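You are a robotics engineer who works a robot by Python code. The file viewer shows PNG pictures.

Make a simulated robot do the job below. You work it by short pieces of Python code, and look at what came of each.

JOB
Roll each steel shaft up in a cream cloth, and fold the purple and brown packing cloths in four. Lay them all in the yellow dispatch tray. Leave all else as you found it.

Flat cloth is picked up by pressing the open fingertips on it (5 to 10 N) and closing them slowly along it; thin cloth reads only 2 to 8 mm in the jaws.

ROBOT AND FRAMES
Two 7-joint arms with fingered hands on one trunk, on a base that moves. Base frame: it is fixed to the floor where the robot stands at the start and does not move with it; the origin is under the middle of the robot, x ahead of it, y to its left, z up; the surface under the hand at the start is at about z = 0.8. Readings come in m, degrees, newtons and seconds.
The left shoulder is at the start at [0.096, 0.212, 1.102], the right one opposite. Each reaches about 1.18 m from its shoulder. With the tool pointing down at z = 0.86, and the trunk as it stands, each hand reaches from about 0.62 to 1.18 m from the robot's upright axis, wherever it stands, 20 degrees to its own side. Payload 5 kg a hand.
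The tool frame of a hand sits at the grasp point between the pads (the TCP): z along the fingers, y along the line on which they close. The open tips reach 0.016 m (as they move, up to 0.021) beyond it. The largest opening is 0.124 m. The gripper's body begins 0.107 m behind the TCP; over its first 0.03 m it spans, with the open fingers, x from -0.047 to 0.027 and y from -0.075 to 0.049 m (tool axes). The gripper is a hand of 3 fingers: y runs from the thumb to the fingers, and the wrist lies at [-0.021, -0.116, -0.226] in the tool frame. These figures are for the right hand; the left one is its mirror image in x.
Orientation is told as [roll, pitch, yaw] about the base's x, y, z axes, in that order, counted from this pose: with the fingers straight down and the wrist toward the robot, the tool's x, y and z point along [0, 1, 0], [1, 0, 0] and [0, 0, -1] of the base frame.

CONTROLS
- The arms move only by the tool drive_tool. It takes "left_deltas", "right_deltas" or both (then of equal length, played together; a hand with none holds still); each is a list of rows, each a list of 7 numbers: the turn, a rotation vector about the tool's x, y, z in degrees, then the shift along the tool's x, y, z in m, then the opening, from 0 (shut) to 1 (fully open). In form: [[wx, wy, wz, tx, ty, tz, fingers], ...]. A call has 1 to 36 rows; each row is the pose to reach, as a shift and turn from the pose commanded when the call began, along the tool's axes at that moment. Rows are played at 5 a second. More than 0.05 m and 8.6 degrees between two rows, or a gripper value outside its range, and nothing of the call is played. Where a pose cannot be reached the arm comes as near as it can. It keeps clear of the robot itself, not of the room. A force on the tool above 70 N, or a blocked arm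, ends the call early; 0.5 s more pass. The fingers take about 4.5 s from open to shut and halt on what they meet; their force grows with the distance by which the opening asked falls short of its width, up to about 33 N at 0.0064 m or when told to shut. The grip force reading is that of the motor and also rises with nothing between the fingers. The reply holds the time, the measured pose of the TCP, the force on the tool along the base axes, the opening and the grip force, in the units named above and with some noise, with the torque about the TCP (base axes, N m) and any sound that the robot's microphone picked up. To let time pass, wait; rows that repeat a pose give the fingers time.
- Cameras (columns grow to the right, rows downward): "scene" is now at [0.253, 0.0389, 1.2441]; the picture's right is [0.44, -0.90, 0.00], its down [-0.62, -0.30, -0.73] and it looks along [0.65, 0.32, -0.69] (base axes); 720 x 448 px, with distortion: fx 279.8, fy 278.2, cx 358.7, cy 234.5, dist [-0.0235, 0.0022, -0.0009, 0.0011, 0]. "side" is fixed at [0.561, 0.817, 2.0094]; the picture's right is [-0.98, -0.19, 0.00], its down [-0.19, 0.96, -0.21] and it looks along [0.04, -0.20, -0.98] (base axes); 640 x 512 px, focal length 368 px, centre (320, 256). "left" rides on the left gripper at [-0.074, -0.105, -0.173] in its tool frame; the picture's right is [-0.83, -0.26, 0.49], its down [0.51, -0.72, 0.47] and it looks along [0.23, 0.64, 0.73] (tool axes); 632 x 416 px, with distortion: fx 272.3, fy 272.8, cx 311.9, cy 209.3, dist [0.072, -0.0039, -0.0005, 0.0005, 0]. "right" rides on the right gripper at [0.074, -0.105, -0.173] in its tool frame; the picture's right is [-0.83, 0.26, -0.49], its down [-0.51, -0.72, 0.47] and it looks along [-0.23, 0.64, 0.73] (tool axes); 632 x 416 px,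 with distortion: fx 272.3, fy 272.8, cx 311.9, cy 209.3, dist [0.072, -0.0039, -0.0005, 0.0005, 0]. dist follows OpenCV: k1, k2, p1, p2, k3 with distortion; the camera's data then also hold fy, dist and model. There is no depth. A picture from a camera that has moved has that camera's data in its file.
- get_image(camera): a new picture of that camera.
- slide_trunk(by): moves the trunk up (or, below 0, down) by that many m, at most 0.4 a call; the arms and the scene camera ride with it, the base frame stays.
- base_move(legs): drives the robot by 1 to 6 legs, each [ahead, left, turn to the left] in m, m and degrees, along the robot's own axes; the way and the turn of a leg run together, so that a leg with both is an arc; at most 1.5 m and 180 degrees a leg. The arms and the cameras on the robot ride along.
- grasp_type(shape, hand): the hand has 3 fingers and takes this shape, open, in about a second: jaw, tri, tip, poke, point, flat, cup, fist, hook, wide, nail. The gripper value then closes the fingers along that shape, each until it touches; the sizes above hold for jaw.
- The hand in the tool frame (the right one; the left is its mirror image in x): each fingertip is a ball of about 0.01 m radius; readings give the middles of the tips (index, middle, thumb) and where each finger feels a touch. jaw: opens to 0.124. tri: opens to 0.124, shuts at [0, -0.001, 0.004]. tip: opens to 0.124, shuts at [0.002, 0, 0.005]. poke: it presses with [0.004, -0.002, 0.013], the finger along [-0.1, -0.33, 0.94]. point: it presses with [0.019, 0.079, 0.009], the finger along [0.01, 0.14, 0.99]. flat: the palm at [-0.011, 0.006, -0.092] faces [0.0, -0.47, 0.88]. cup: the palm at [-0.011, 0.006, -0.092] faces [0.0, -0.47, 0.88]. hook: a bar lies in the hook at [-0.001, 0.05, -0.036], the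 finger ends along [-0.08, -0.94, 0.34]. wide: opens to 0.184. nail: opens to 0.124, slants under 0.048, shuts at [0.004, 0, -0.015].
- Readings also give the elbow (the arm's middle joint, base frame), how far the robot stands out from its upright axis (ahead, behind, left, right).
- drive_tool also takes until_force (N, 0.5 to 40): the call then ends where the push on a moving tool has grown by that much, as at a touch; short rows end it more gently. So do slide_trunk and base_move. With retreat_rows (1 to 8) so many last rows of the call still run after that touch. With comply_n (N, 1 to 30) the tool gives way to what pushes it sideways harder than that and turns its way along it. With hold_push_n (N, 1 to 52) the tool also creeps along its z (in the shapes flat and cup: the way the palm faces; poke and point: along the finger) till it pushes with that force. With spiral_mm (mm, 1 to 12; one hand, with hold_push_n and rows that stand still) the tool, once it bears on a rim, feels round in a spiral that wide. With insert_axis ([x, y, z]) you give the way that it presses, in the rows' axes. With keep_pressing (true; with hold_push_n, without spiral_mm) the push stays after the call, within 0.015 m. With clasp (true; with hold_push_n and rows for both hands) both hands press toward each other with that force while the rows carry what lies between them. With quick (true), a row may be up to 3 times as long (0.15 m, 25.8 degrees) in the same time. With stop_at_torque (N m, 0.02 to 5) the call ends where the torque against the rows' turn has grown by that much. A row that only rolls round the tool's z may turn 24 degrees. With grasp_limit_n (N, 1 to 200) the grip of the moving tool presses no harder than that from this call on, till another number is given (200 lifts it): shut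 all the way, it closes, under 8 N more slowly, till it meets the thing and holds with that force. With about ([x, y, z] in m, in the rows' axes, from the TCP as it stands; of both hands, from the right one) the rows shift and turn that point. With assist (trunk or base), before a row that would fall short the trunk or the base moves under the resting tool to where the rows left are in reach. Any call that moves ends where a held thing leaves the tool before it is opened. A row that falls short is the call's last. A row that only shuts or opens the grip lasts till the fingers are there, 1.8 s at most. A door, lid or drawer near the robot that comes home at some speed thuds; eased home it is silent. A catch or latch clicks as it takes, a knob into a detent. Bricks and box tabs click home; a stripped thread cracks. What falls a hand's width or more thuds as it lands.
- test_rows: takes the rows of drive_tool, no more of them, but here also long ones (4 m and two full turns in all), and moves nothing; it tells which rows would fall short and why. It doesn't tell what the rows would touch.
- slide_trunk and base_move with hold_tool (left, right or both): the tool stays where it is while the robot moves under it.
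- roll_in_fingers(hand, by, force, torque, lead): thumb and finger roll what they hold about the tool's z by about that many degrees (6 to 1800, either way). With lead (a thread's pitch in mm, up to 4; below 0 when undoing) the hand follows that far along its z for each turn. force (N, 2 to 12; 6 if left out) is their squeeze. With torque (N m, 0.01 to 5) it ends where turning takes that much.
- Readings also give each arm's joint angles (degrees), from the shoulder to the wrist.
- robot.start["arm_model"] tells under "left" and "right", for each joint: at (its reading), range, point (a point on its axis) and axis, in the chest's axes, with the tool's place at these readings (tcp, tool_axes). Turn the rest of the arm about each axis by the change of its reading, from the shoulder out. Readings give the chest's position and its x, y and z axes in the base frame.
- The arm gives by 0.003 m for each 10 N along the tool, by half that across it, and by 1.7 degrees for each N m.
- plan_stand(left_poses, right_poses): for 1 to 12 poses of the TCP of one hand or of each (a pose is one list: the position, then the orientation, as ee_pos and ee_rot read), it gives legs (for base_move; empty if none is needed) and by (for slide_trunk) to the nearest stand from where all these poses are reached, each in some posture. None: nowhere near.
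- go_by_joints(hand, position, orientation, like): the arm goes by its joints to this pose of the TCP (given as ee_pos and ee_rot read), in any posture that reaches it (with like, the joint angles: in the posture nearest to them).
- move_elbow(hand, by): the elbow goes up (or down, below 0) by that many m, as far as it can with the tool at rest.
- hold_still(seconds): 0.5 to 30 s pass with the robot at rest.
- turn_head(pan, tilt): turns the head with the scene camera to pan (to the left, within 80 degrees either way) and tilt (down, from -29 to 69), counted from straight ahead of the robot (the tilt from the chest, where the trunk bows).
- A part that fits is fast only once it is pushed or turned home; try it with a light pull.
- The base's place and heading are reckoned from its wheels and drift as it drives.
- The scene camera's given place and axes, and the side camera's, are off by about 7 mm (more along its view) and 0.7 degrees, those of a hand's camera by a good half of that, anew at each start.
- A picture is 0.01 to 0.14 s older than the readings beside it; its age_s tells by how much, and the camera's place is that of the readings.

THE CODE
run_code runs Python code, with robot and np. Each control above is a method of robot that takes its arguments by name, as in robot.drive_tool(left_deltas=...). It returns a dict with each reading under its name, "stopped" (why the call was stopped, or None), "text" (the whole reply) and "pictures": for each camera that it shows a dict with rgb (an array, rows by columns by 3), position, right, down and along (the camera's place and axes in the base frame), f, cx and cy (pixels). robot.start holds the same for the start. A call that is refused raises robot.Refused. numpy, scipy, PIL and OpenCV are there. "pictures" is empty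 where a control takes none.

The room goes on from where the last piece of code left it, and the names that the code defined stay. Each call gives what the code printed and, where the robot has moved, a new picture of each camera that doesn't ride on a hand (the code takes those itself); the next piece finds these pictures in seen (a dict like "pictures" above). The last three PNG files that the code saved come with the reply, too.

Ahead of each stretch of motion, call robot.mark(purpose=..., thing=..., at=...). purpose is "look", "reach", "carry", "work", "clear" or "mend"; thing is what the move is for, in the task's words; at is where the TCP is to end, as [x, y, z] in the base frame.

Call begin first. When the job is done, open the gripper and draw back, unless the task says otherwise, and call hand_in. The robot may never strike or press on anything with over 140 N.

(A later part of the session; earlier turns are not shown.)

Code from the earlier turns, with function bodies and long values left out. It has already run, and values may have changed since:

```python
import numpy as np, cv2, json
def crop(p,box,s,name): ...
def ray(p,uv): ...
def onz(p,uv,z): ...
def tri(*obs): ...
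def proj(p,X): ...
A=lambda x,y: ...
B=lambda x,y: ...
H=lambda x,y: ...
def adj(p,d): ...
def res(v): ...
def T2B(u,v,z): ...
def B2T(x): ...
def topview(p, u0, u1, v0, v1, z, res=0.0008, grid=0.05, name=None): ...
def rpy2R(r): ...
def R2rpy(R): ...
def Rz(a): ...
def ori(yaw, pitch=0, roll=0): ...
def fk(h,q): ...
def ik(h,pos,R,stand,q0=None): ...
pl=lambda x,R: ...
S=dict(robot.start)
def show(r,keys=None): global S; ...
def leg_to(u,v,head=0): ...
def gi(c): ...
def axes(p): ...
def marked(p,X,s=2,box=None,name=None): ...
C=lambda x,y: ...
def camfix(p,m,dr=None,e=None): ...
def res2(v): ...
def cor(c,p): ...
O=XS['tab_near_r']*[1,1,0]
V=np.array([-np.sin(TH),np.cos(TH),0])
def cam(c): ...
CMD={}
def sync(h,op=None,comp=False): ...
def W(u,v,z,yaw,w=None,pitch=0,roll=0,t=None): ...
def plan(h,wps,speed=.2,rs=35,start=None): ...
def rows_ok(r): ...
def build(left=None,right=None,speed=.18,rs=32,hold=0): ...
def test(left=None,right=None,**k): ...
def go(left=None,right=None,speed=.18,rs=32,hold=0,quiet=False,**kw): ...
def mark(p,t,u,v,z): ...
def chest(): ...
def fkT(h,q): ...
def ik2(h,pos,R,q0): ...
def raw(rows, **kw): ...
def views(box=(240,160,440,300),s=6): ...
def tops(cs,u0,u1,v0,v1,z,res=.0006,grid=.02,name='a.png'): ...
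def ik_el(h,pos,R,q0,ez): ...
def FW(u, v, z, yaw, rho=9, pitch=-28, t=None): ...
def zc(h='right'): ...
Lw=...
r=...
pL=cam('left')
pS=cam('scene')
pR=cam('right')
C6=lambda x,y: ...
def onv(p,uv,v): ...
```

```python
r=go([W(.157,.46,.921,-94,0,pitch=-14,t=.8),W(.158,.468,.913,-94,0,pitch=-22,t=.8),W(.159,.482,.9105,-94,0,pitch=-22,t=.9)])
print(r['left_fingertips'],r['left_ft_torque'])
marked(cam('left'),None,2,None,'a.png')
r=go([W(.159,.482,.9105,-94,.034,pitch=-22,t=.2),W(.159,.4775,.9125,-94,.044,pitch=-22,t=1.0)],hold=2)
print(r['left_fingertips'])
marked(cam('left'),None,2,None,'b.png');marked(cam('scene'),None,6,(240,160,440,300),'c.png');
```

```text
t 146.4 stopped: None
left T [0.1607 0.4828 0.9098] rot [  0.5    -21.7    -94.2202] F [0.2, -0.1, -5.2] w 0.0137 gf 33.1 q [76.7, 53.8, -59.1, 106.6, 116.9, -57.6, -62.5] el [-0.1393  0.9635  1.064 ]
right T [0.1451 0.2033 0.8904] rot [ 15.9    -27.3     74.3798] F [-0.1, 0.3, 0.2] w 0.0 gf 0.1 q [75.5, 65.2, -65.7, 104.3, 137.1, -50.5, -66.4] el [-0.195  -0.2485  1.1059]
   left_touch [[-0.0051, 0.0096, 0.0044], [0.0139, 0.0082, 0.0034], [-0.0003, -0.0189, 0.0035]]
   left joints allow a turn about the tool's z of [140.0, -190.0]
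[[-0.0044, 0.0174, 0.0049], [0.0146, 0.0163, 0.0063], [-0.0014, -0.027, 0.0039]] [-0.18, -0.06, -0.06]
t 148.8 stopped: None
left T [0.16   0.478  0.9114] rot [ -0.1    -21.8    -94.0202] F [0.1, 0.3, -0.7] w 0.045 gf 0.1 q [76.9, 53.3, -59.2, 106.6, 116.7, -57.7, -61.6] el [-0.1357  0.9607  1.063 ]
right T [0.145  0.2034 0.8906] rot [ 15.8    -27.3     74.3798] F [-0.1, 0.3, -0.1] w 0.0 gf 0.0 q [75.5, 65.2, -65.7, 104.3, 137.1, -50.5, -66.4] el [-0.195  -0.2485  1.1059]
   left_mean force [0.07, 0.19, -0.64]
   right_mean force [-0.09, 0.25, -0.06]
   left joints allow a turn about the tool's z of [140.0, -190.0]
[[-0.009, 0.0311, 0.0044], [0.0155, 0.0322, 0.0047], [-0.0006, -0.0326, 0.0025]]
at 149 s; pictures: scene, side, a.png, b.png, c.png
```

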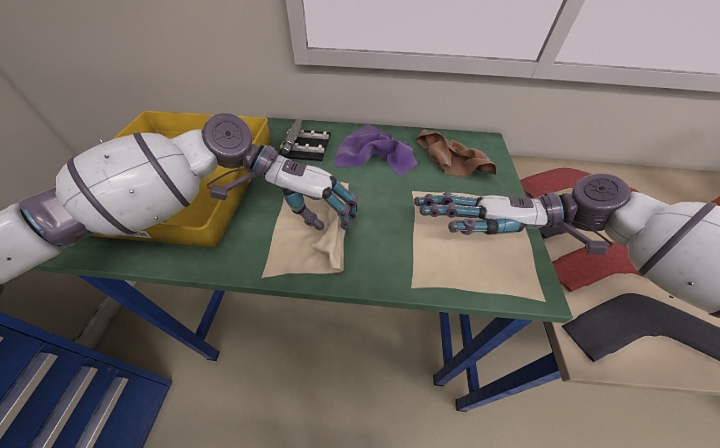

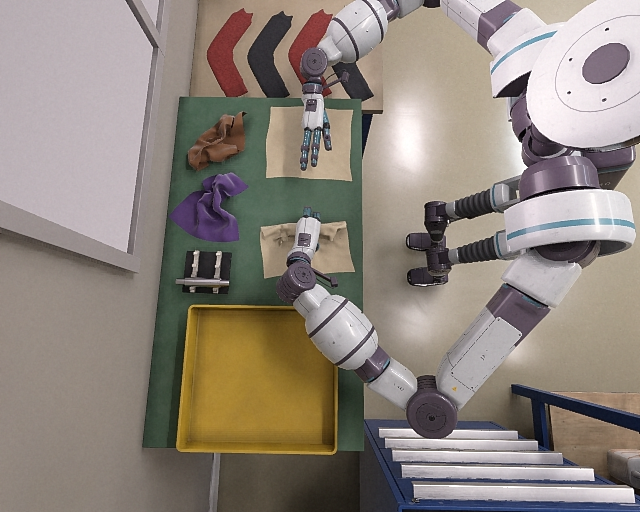

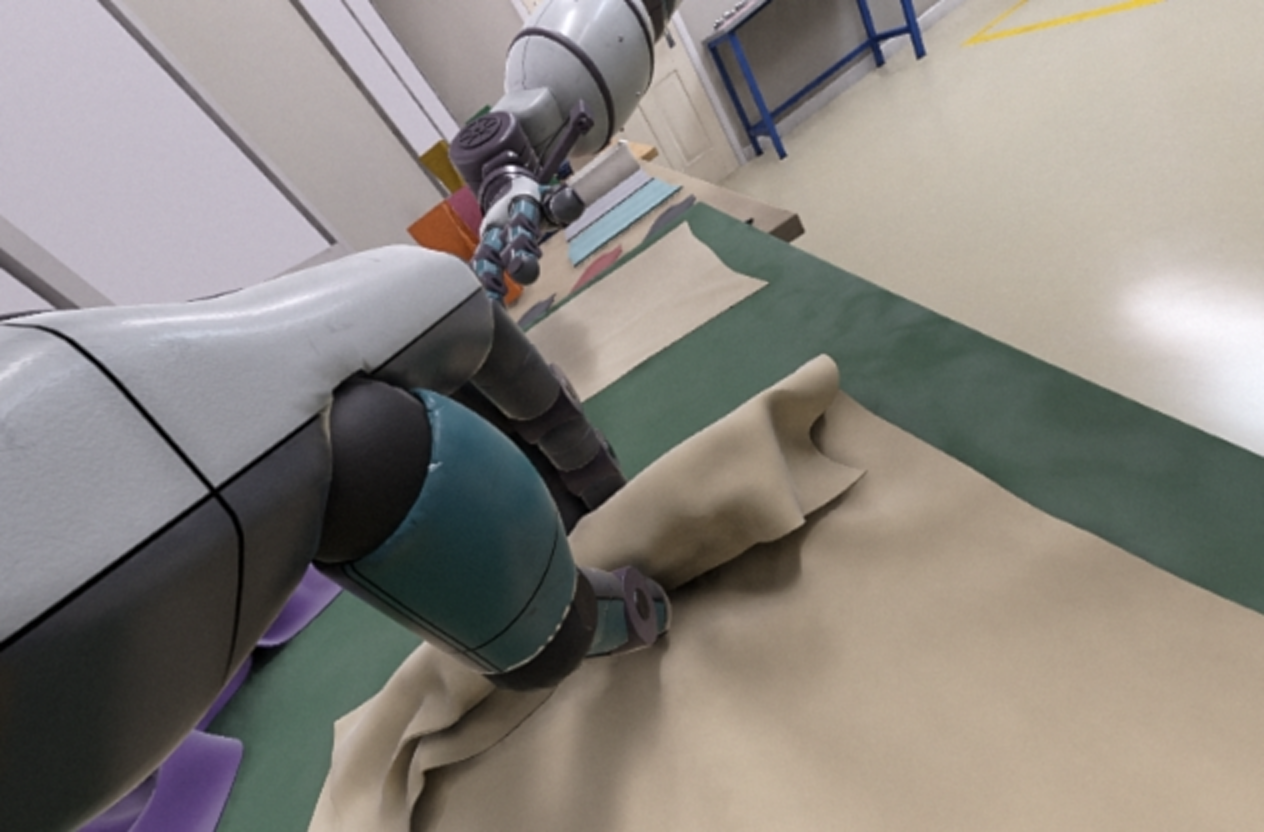

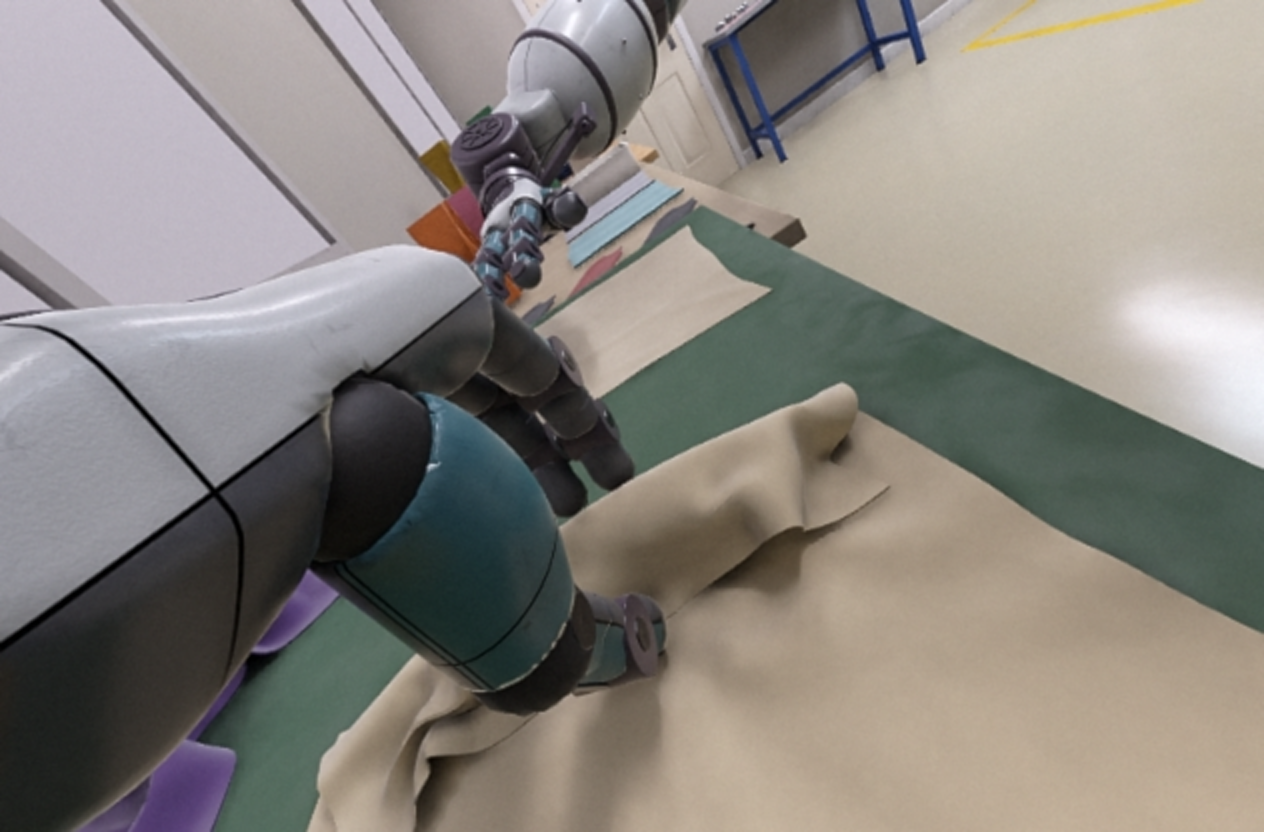

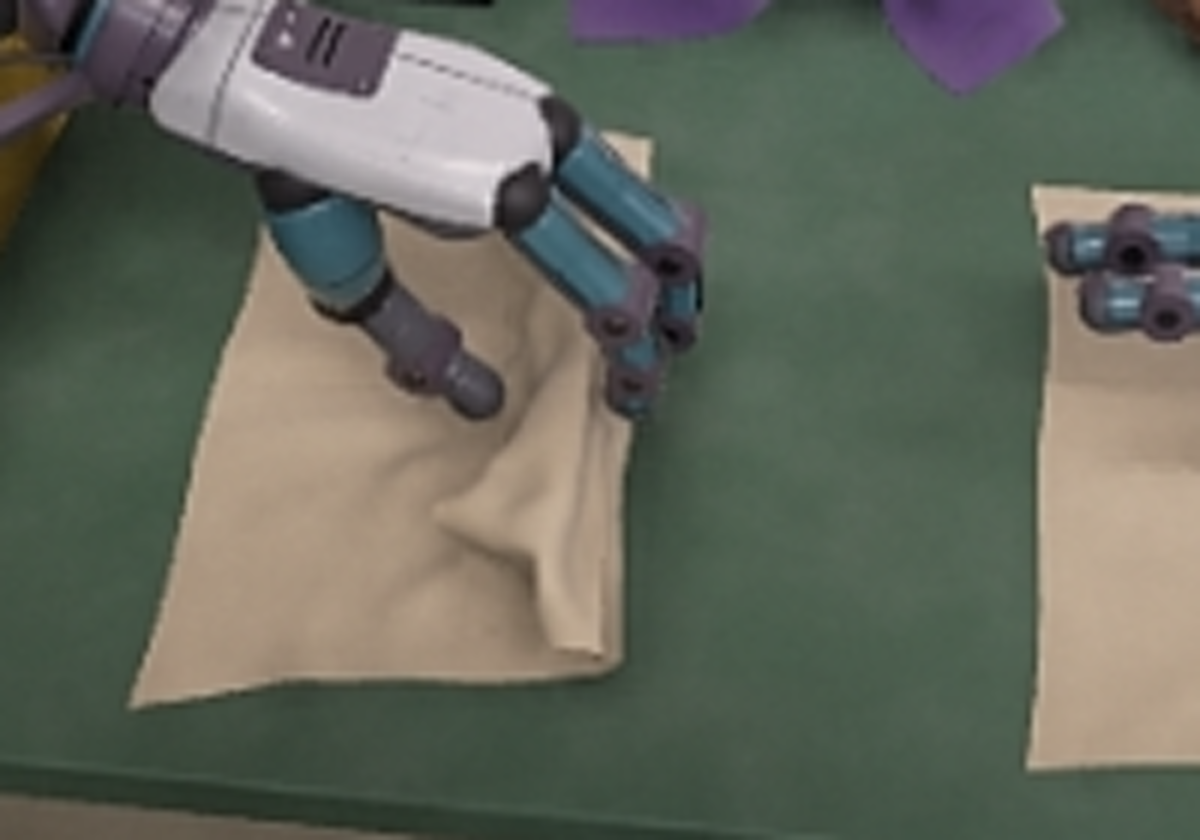

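```python
TIPF=np.array([-.015,.131,-.024])
def RW(u,v,z,yaw=88,rho=18,pitch=-33,t=None):
    # (u,v,z): middle of the right middle fingertip, hand flat
    w=FW(u,v,z,yaw,rho,pitch,t);w['p']=T2B(u,v,z)-w['R']@TIPF;return w
mark('mend','shaft in cream cloth',.16,.39,.86)
Lw=[W(.16,.485,.92,-94,.046,pitch=-22,t=.5),W(.165,.51,.965,-93,.05,pitch=-18,t=.8),W(.2,.70,1.02,-90,.06,pitch=-8,t=1.5)]
Rw=[RW(.18,.31,.965,84,15,-29,t=1.3),RW(.178,.485,.945,87,t=1.5)]
print(B2T(CMD['right'][0]+CMD['right'][1]@TIPF))
test(Lw,Rw)
r=go(Lw,Rw)
tops(['scene','left','side'],.01,.34,.40,.65,.897,.0005)
marked(cam('left'),None,5,(250,100,490,280),'b.png');marked(cam('scene'),None,6,(240,160,440,300),'c.png');
```

```text
[0.1946 0.3013 0.969 ]
14 rows: every row is in reach
left fingertips at the last pose, as now bent (base frame): [[0.644, 0.696, 1.018], [0.669, 0.7, 1.018], [0.642, 0.76, 1.011]]
right fingertips at the last pose, as now bent (base frame): [[0.634, 0.496, 0.952], [0.662, 0.512, 0.943], [0.607, 0.435, 0.959]]
t 152.8 stopped: None
left T [0.2012 0.7008 1.0187] rot [ -0.1     -7.9    -90.1202] F [0.1, -0.1, -0.9] w 0.0598 gf 0.0 q [88.6, 65.7, -56.2, 98.0, 119.8, -78.0, -63.2] el [-0.18    1.0194  1.1599]
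right T [0.1299 0.3904 0.8609] rot [ 21.1    -31.1     75.4798] F [0.0, 0.3, -0.3] w 0.0 gf 0.0 q [77.3, 48.8, -72.5, 104.4, 130.5, -40.6, -58.1] el [-0.1087 -0.1644  1.0401]
   left joints allow a turn about the tool's z of [120.0, -210.0]
   right joints allow a turn about the tool's z of [30.0, -150.0]
at 153 s; pictures: scene, side, a.png, b.png, c.png
```

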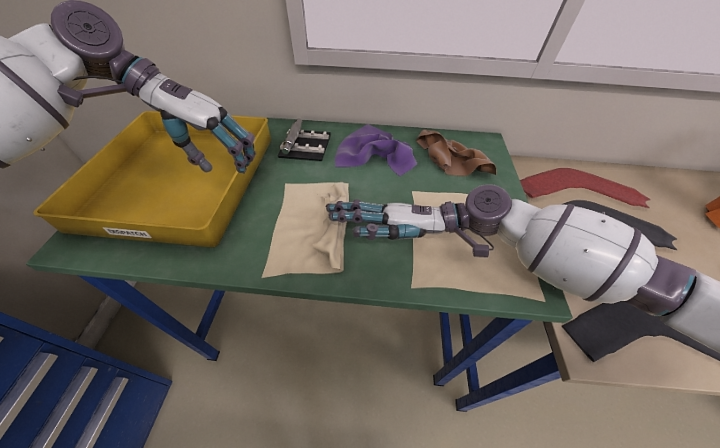

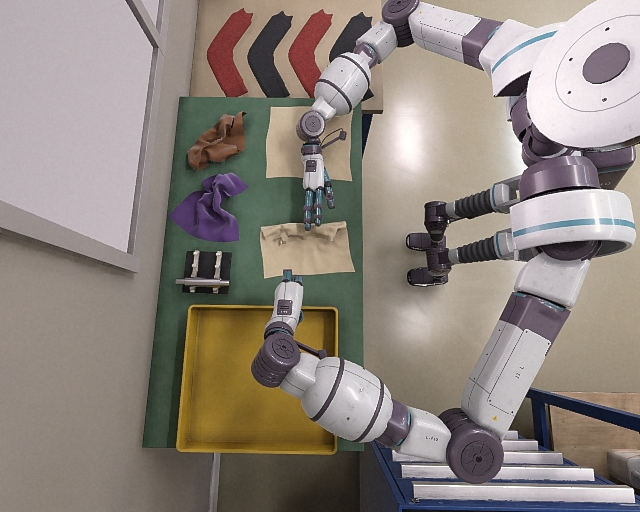

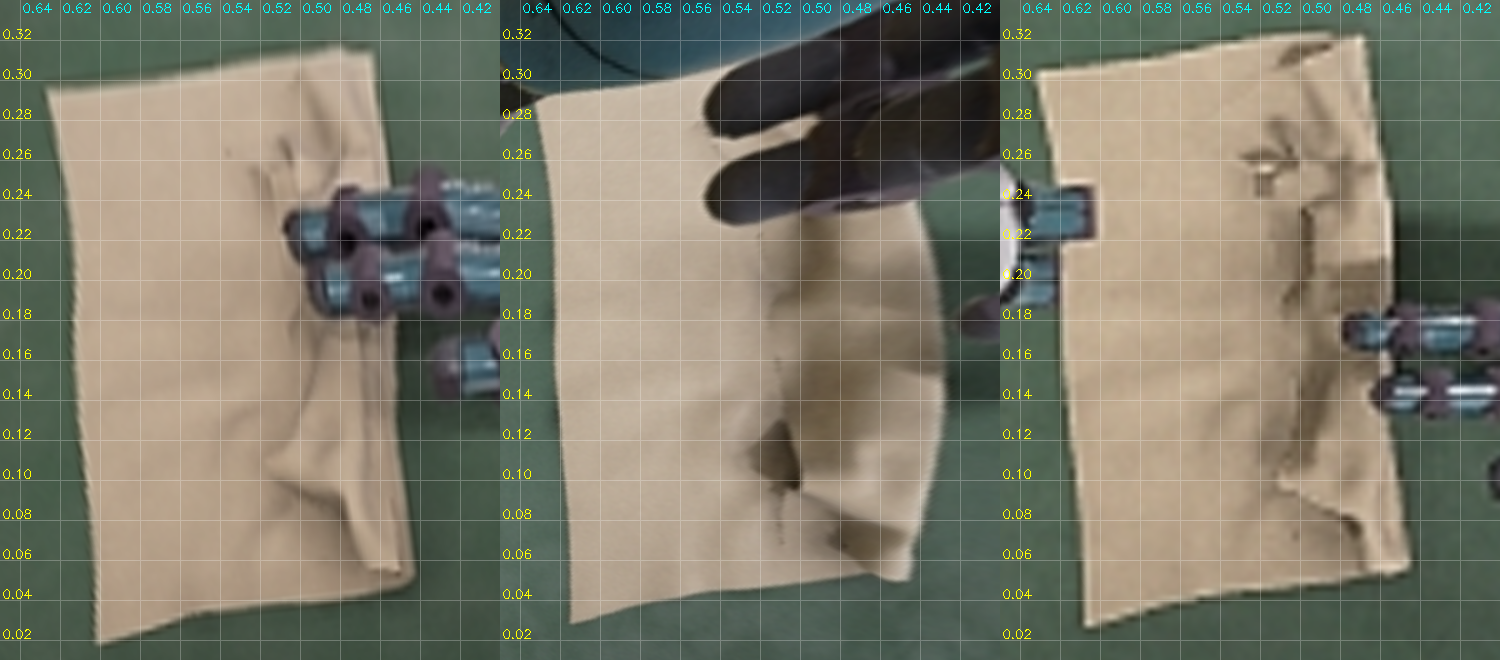

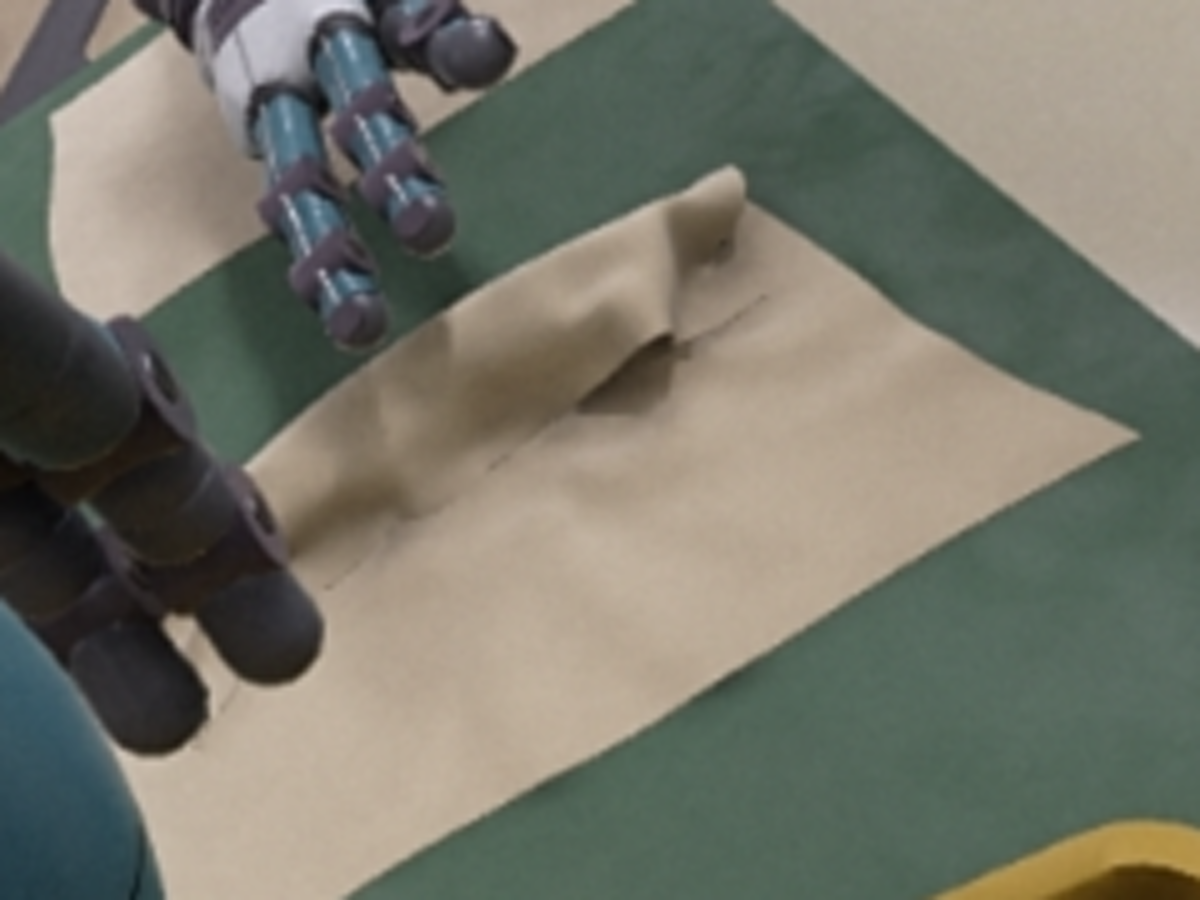

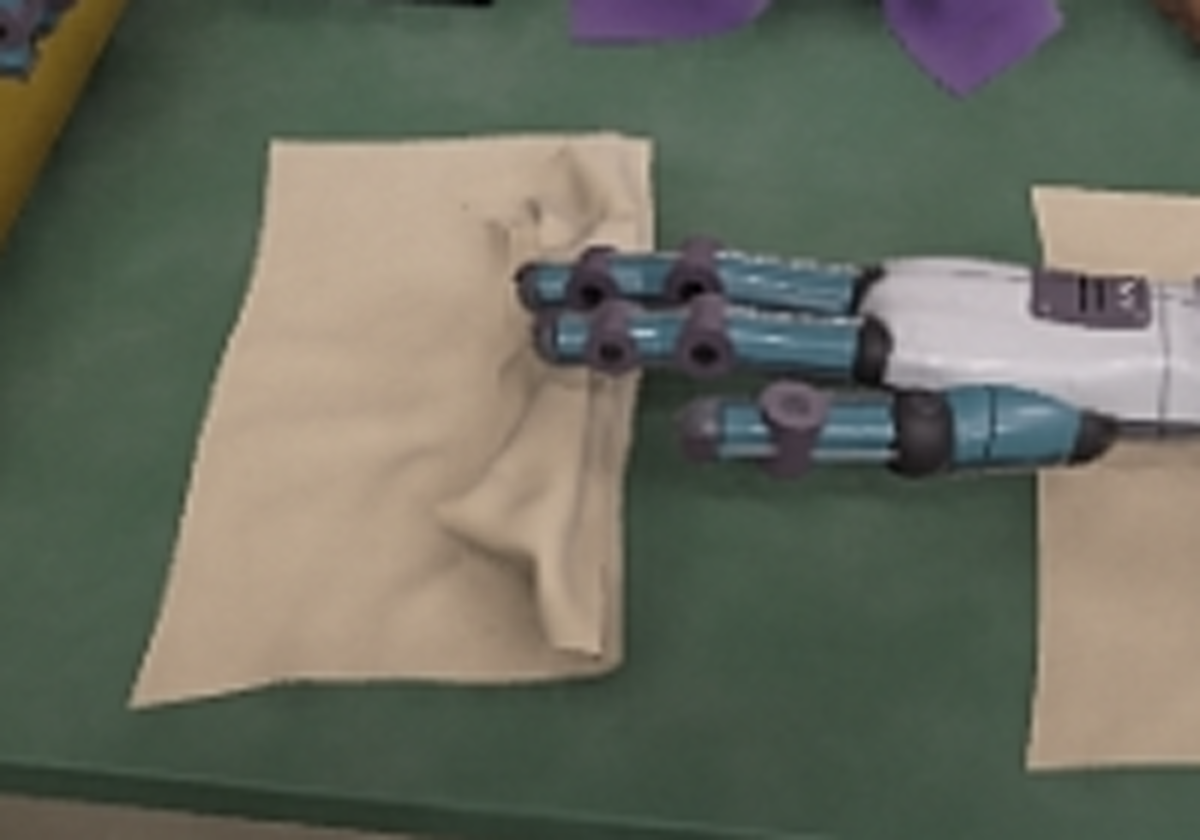

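```python
mark('work','shaft in cream cloth',.135,.565,.835)
def tipz(): return B2T(CMD['right'][0]+CMD['right'][1]@TIPF)
r=go(right=[RW(.183,.487,.924,88,t=.8)],quiet=True)
r=go(right=[RW(.183,.487,.924,88,t=1.2),RW(.183,.568,.921,88,t=2.4)],hold_push_n=4)
print(tipz(),r['right_ft_torque'])
tops(['scene','left','side'],.01,.34,.42,.67,.897,.0005)
marked(cam('left'),None,5,(250,100,490,280),'b.png');marked(cam('scene'),None,6,(240,160,440,300),'c.png');
```

```text
t 158.2 stopped: None
left T [0.2011 0.7011 1.0187] rot [ -0.1     -7.9    -90.1202] F [0.0, 0.0, -0.9] w 0.0598 gf 0.0 q [88.6, 65.7, -56.2, 98.0, 119.7, -78.0, -63.2] el [-0.18    1.0194  1.1599]
right T [0.1333 0.4745 0.8261] rot [ 21.1    -31.2     76.5798] F [-0.4, 0.3, 2.4] w 0.0 gf 0.0 q [76.9, 39.3, -74.8, 99.6, 124.9, -37.4, -55.4] el [-0.0716 -0.1033  1.0041]
   right joints allow a turn about the tool's z of [20.0, -150.0]
[0.1792 0.5698 0.9077] [0.1, -0.1, 0.0]
at 158 s; pictures: scene, side, a.png, b.png, c.png
```

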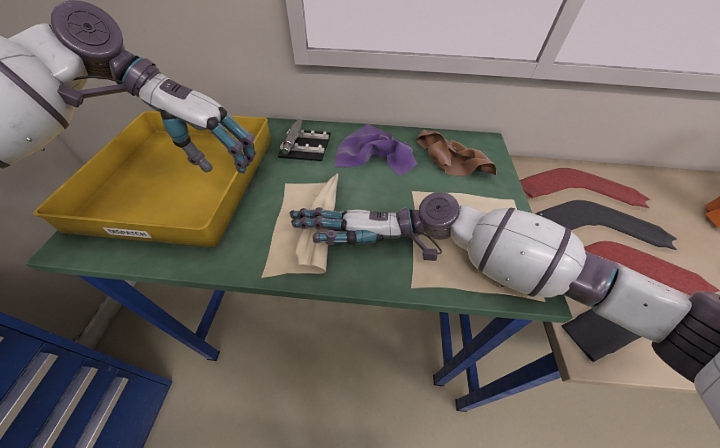

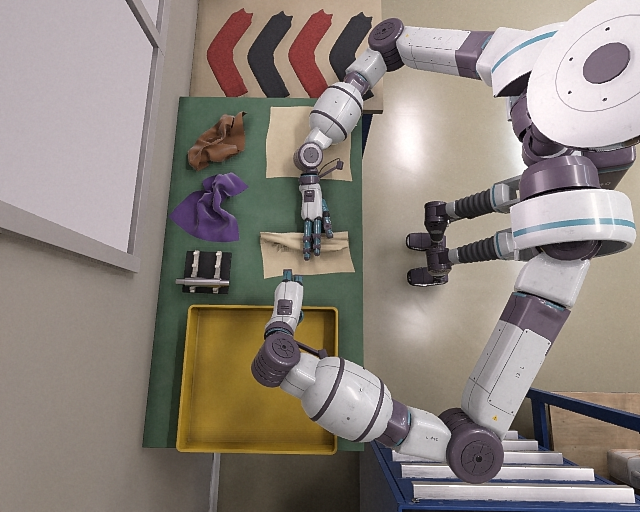

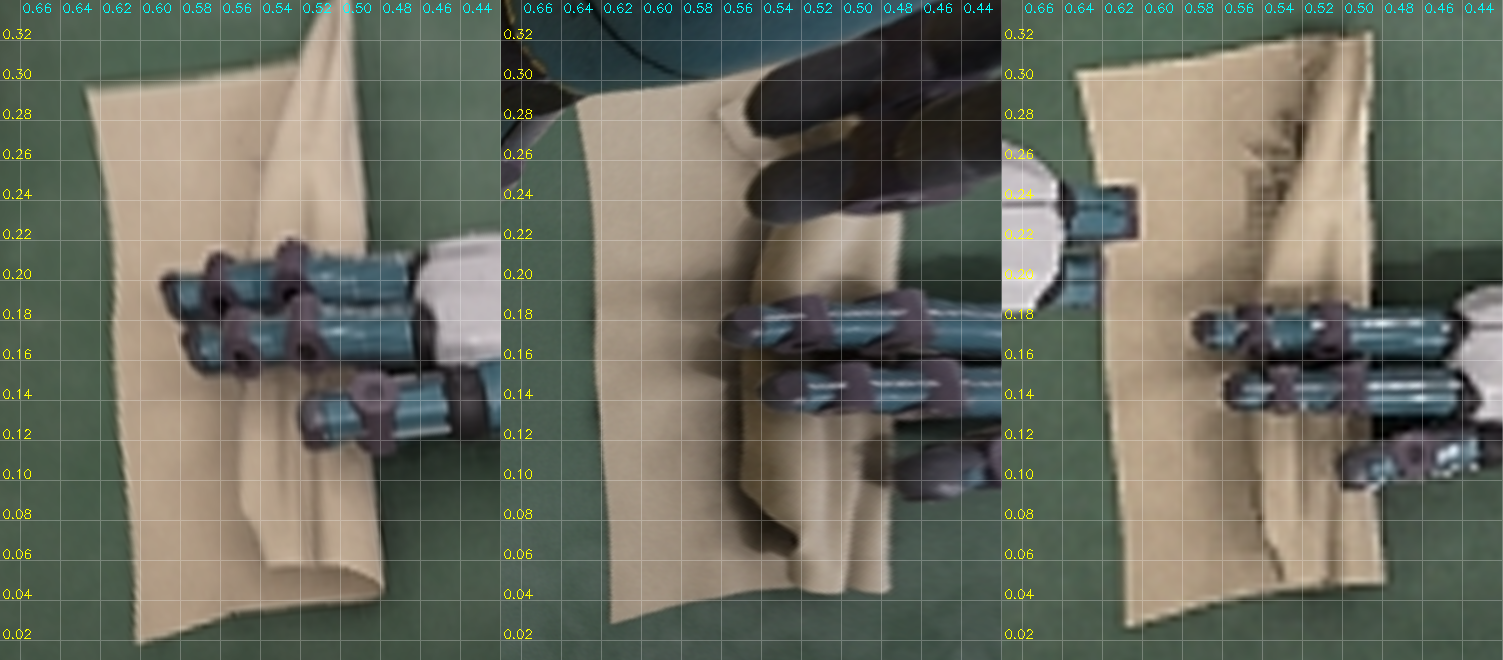

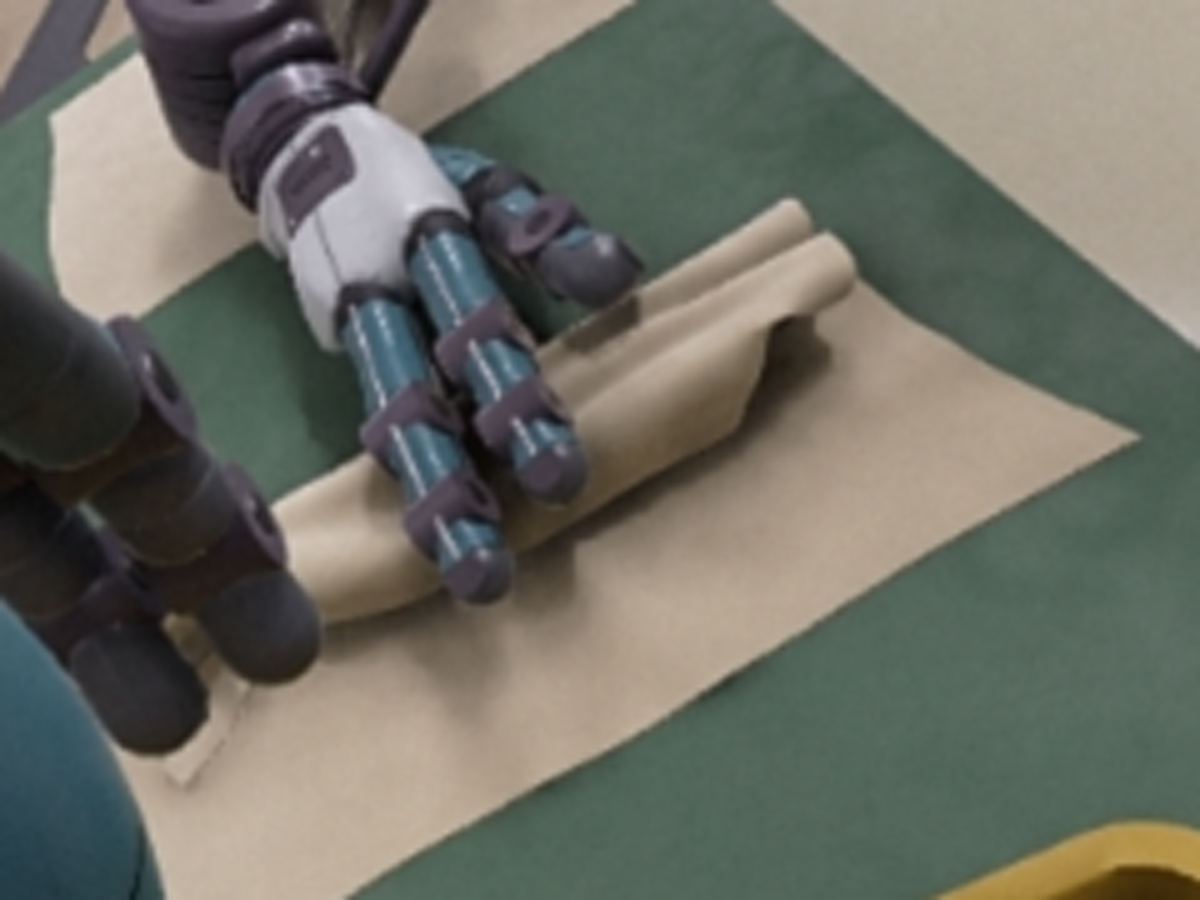

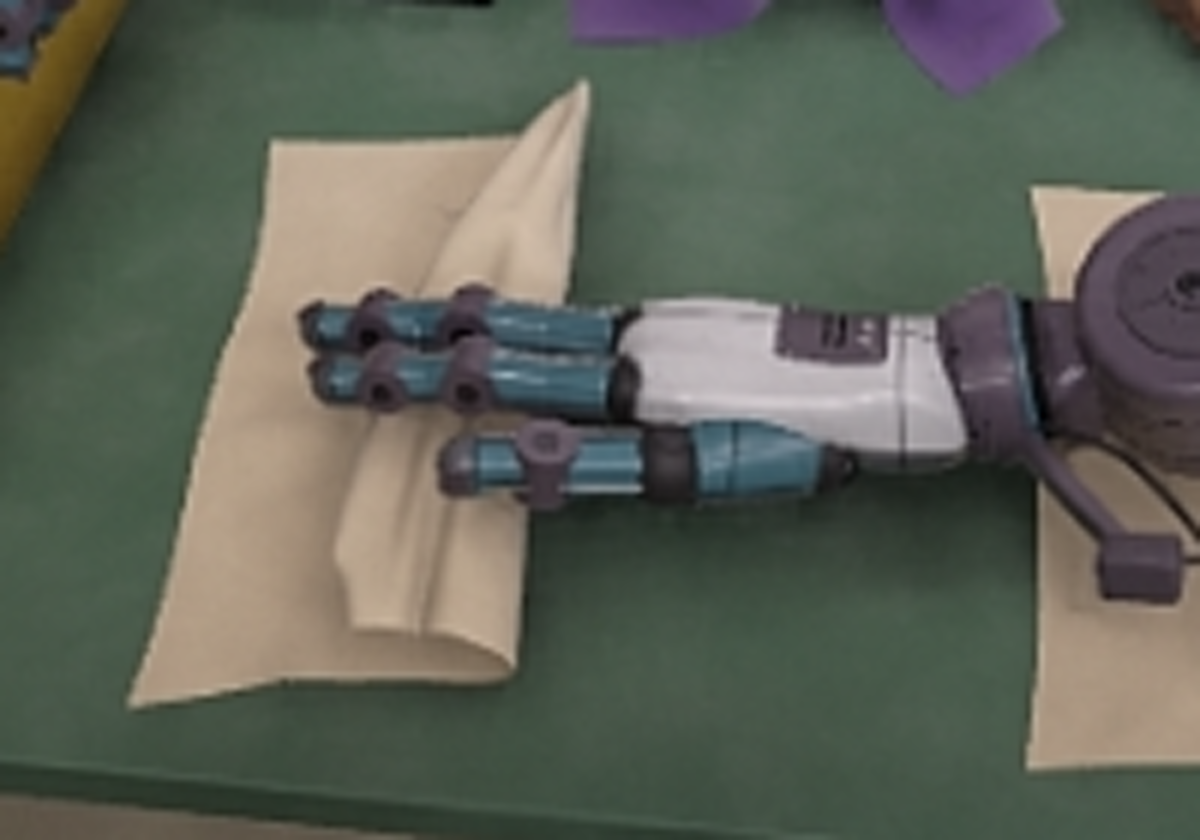

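```python
z=tipz()[2]
r=go(right=[RW(.181,.662,z-.002,89,pitch=-32,t=2.6)],hold_push_n=4)
print(tipz(),r['right_ft_torque'])
tops(['scene','left','side'],.01,.34,.46,.71,.897,.0005)
marked(cam('left'),None,5,(250,120,490,300),'b.png');marked(cam('scene'),None,6,(230,160,430,300),'c.png');
```

```text
t 161.6 stopped: None
left T [0.2008 0.7009 1.0188] rot [ -0.1     -7.9    -90.1202] F [0.1, 0.1, -0.9] w 0.0598 gf 0.1 q [88.6, 65.7, -56.2, 98.0, 119.7, -78.0, -63.2] el [-0.18    1.0194  1.1599]
right T [0.1384 0.5643 0.8285] rot [ 20.8    -30.5     77.7798] F [1.0, -1.0, 6.9] w 0.0 gf 0.1 q [79.7, 29.9, -77.5, 95.4, 118.4, -34.8, -48.2] el [-0.0299 -0.0344  0.994 ]
   right_touch [None, None, [0.0307, 0.0206, -0.0808]]
   right joints allow a turn about the tool's z of [20.0, -150.0]
[0.1821 0.662  0.9072] [0.01, 0.18, 0.0]
at 163 s; pictures: scene, side, a.png, b.png, c.png
```

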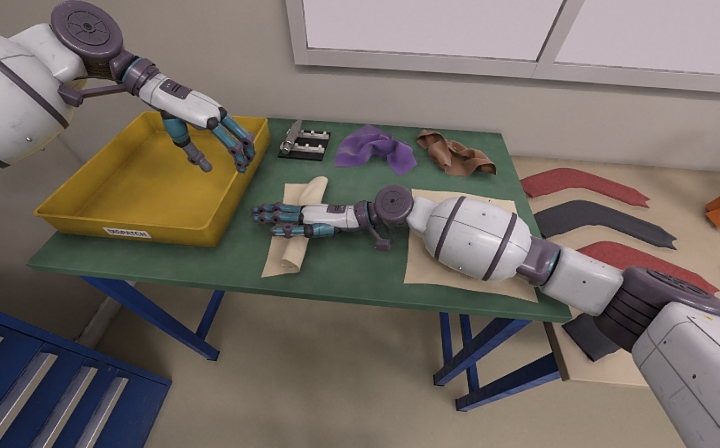

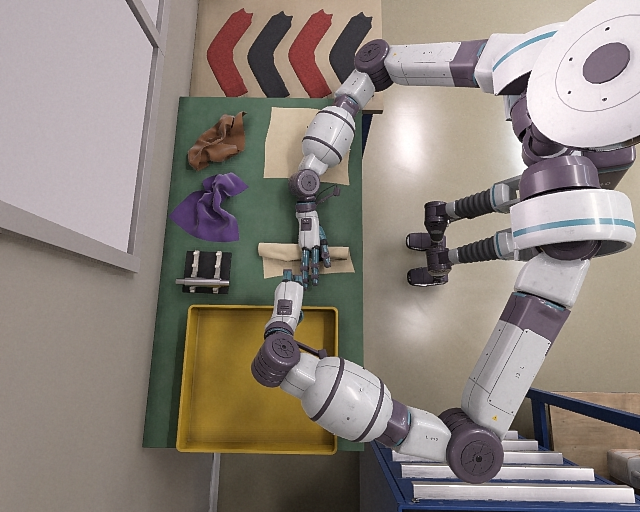

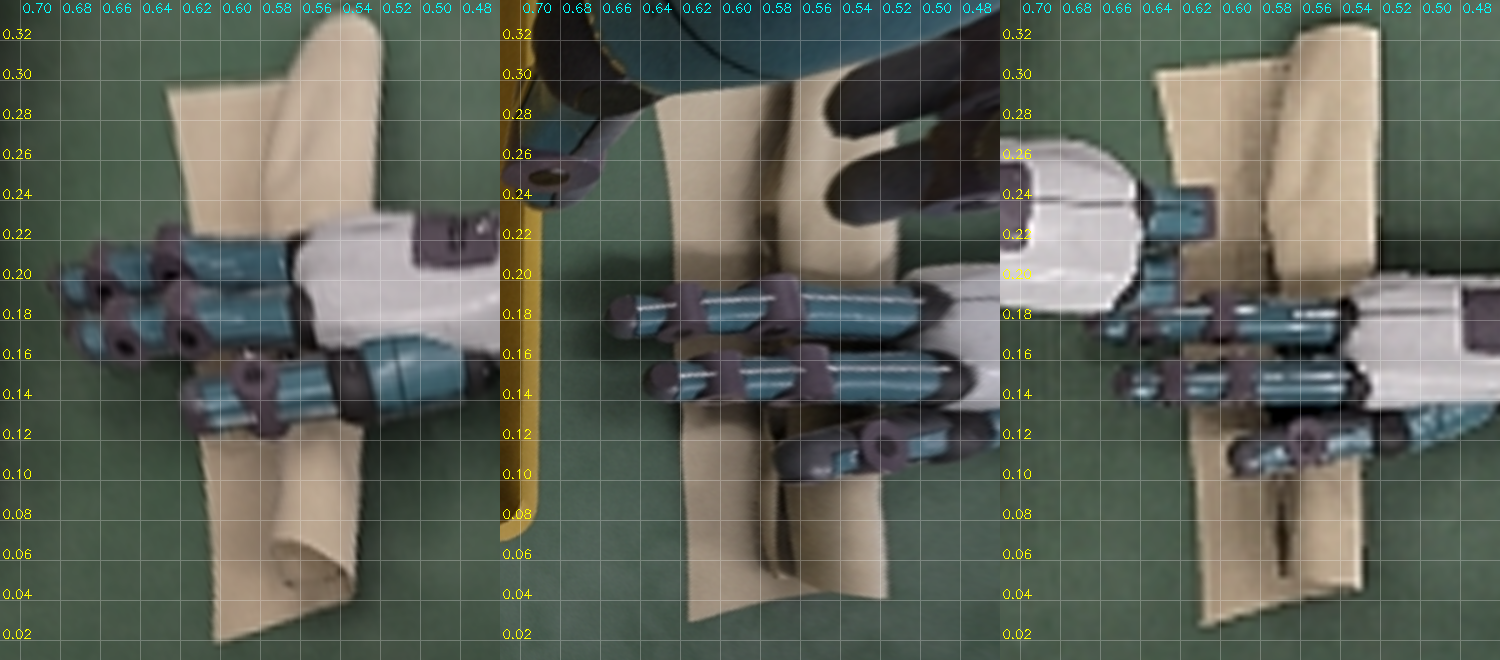

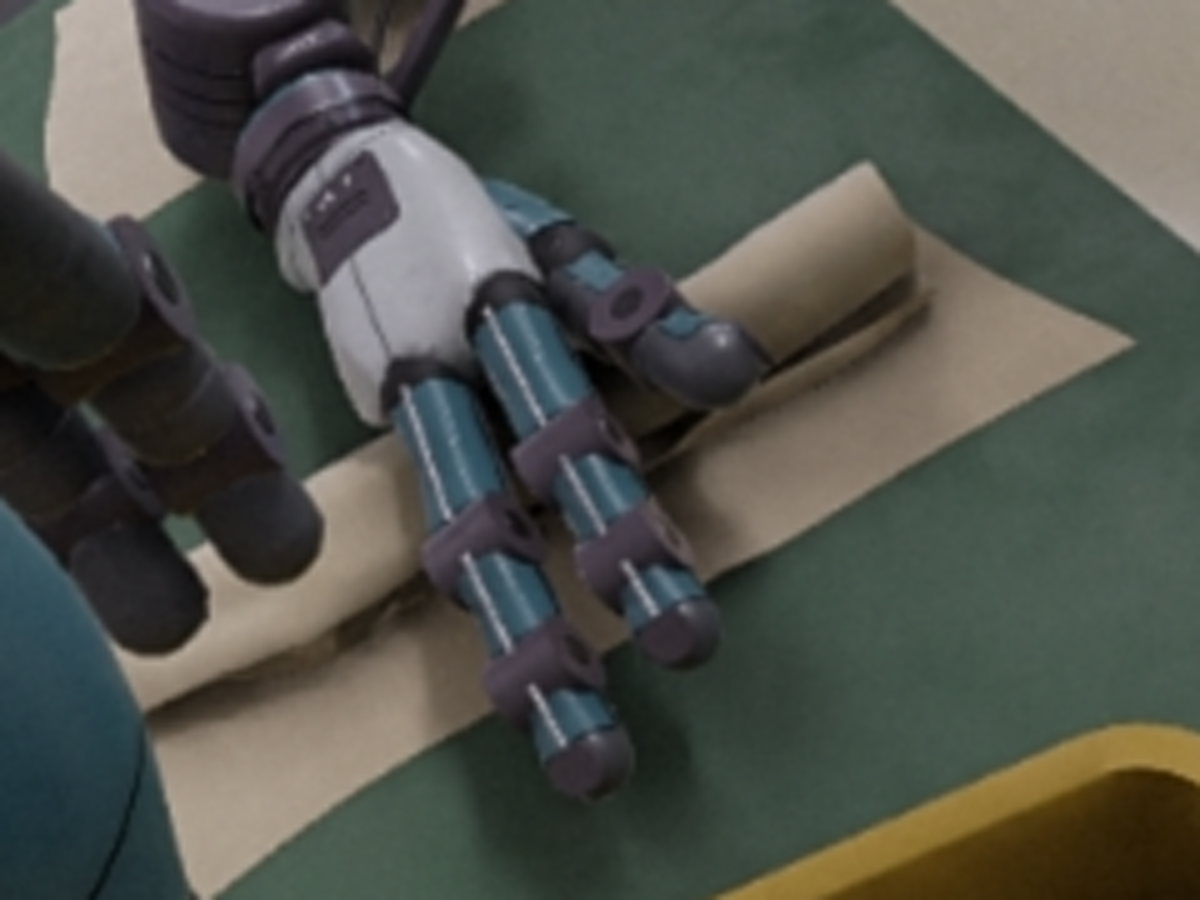

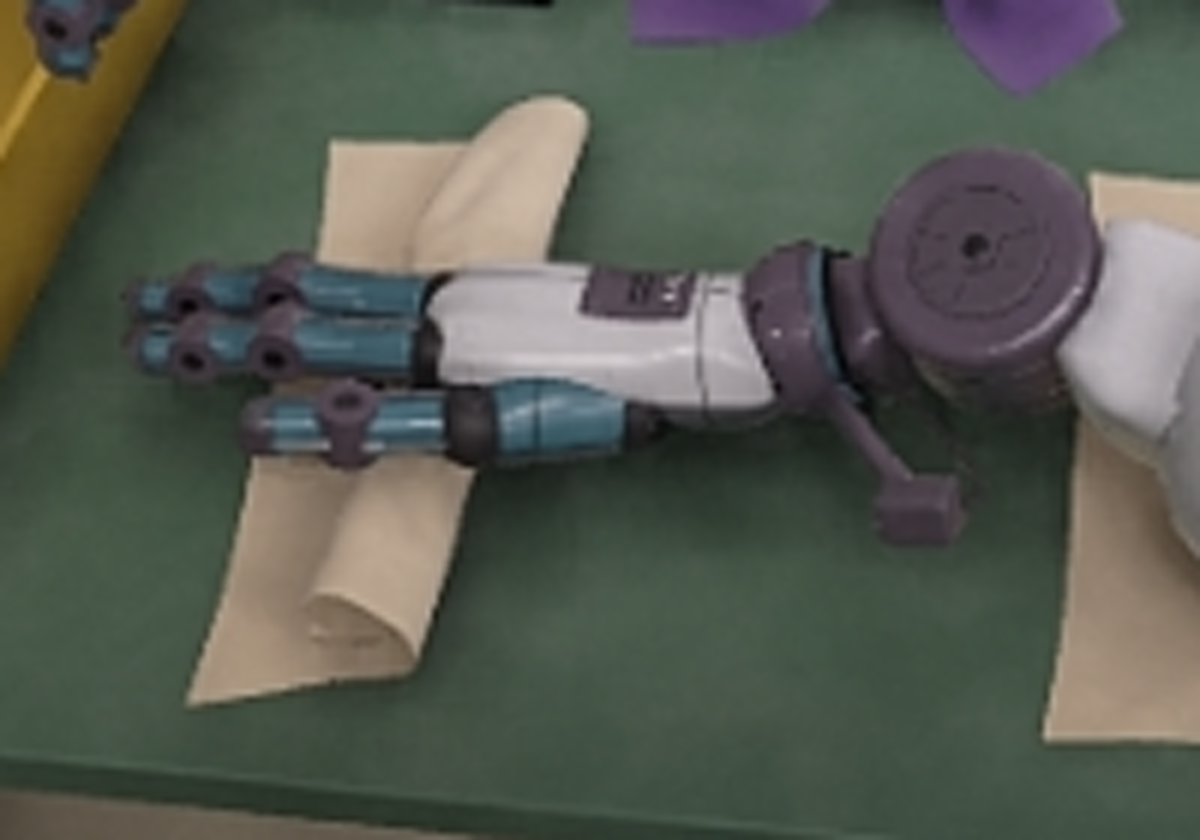

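```python
z=tipz()[2]
r=go(right=[RW(.181,.655,z+.022,89,pitch=-29,t=.6),RW(.181,.565,.94,89,pitch=-25,t=1.)],quiet=True)
r=robot.move_elbow(hand='right',by=0.08);show(r)
tops(['scene','left','side'],.01,.34,.46,.71,.897,.0005)
print(B2T(fkT('right',S['right_joint angles'])[2][5]))
```

```text
t 167.2 stopped: None
left T [0.2012 0.7009 1.0186] rot [ -0.1     -7.9    -90.1202] F [0.1, -0.3, -1.0] w 0.0598 gf 0.1 q [88.6, 65.7, -56.2, 98.0, 119.7, -78.0, -63.2] el [-0.18    1.0194  1.1599]
right T [0.1393 0.4553 0.8704] rot [ 19.7    -23.9     80.4798] F [-0.1, 0.4, 0.1] w 0.0 gf 0.0 q [101.1, 40.9, -98.7, 101.9, 139.8, -32.9, -57.8] el [-0.0103 -0.1132  1.14  ]
[0.2029 0.2533 1.0112]
at 167 s; pictures: scene, side, a.png
```

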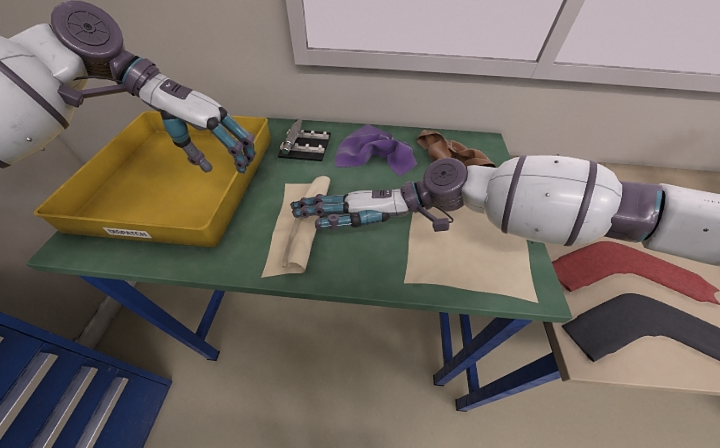

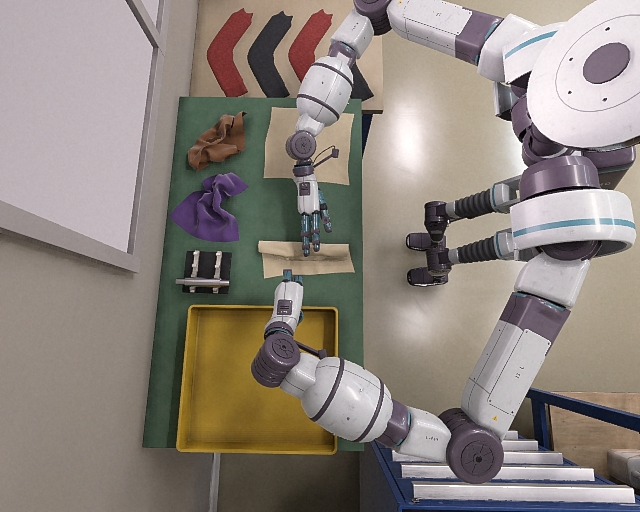

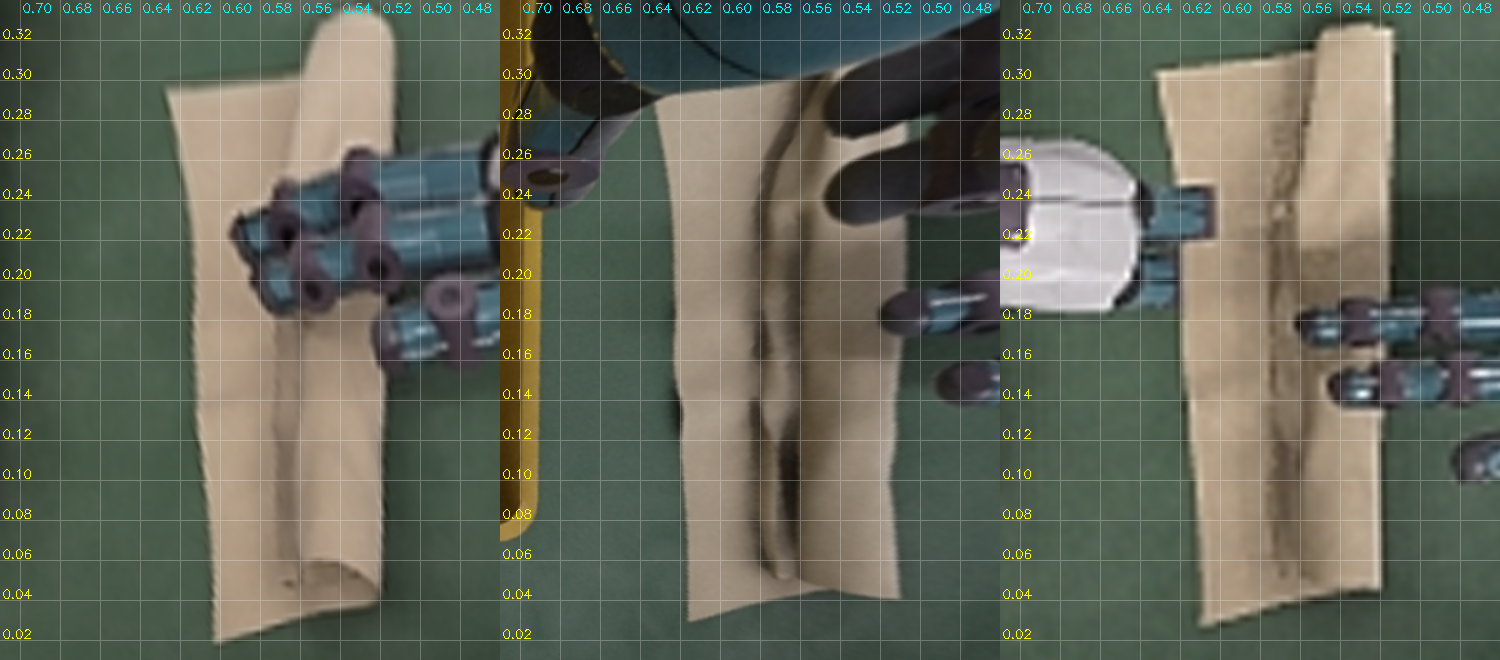

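```python
r=go(right=[RW(.18,.546,.925,90,pitch=-26,t=.8)],quiet=True)
r=go(right=[RW(.18,.546,.923,90,pitch=-26,t=.8),RW(.18,.70,.912,90,pitch=-27,t=4.)],hold_push_n=4)
print(tipz(),r['right_ft_torque'])
tops(['scene','left','side'],.01,.34,.50,.75,.897,.0005)
marked(cam('left'),None,5,(250,140,490,320),'b.png');marked(cam('scene'),None,6,(210,160,410,300),'c.png');
```

```text
t 174.2 stopped: None
left T [0.2007 0.7008 1.0187] rot [ -0.1     -7.9    -90.1202] F [-0.1, 0.0, -1.0] w 0.0598 gf 0.0 q [88.6, 65.7, -56.2, 98.0, 119.7, -78.0, -63.2] el [-0.18    1.0194  1.1599]
right T [0.1359 0.5937 0.8317] rot [ 20.2    -25.4     80.8798] F [0.5, -1.1, 13.3] w 0.0 gf 0.0 q [95.4, 26.0, -96.2, 93.3, 132.5, -28.0, -51.9] el [ 0.0335 -0.0041  1.083 ]
   right_touch [None, None, [0.027, 0.0028, -0.0799]]
   right joints allow a turn about the tool's z of [60.0, -150.0]
[0.1752 0.6996 0.9   ] [-0.31, 0.02, 0.0]
at 176 s; pictures: scene, side, a.png, b.png, c.png
```

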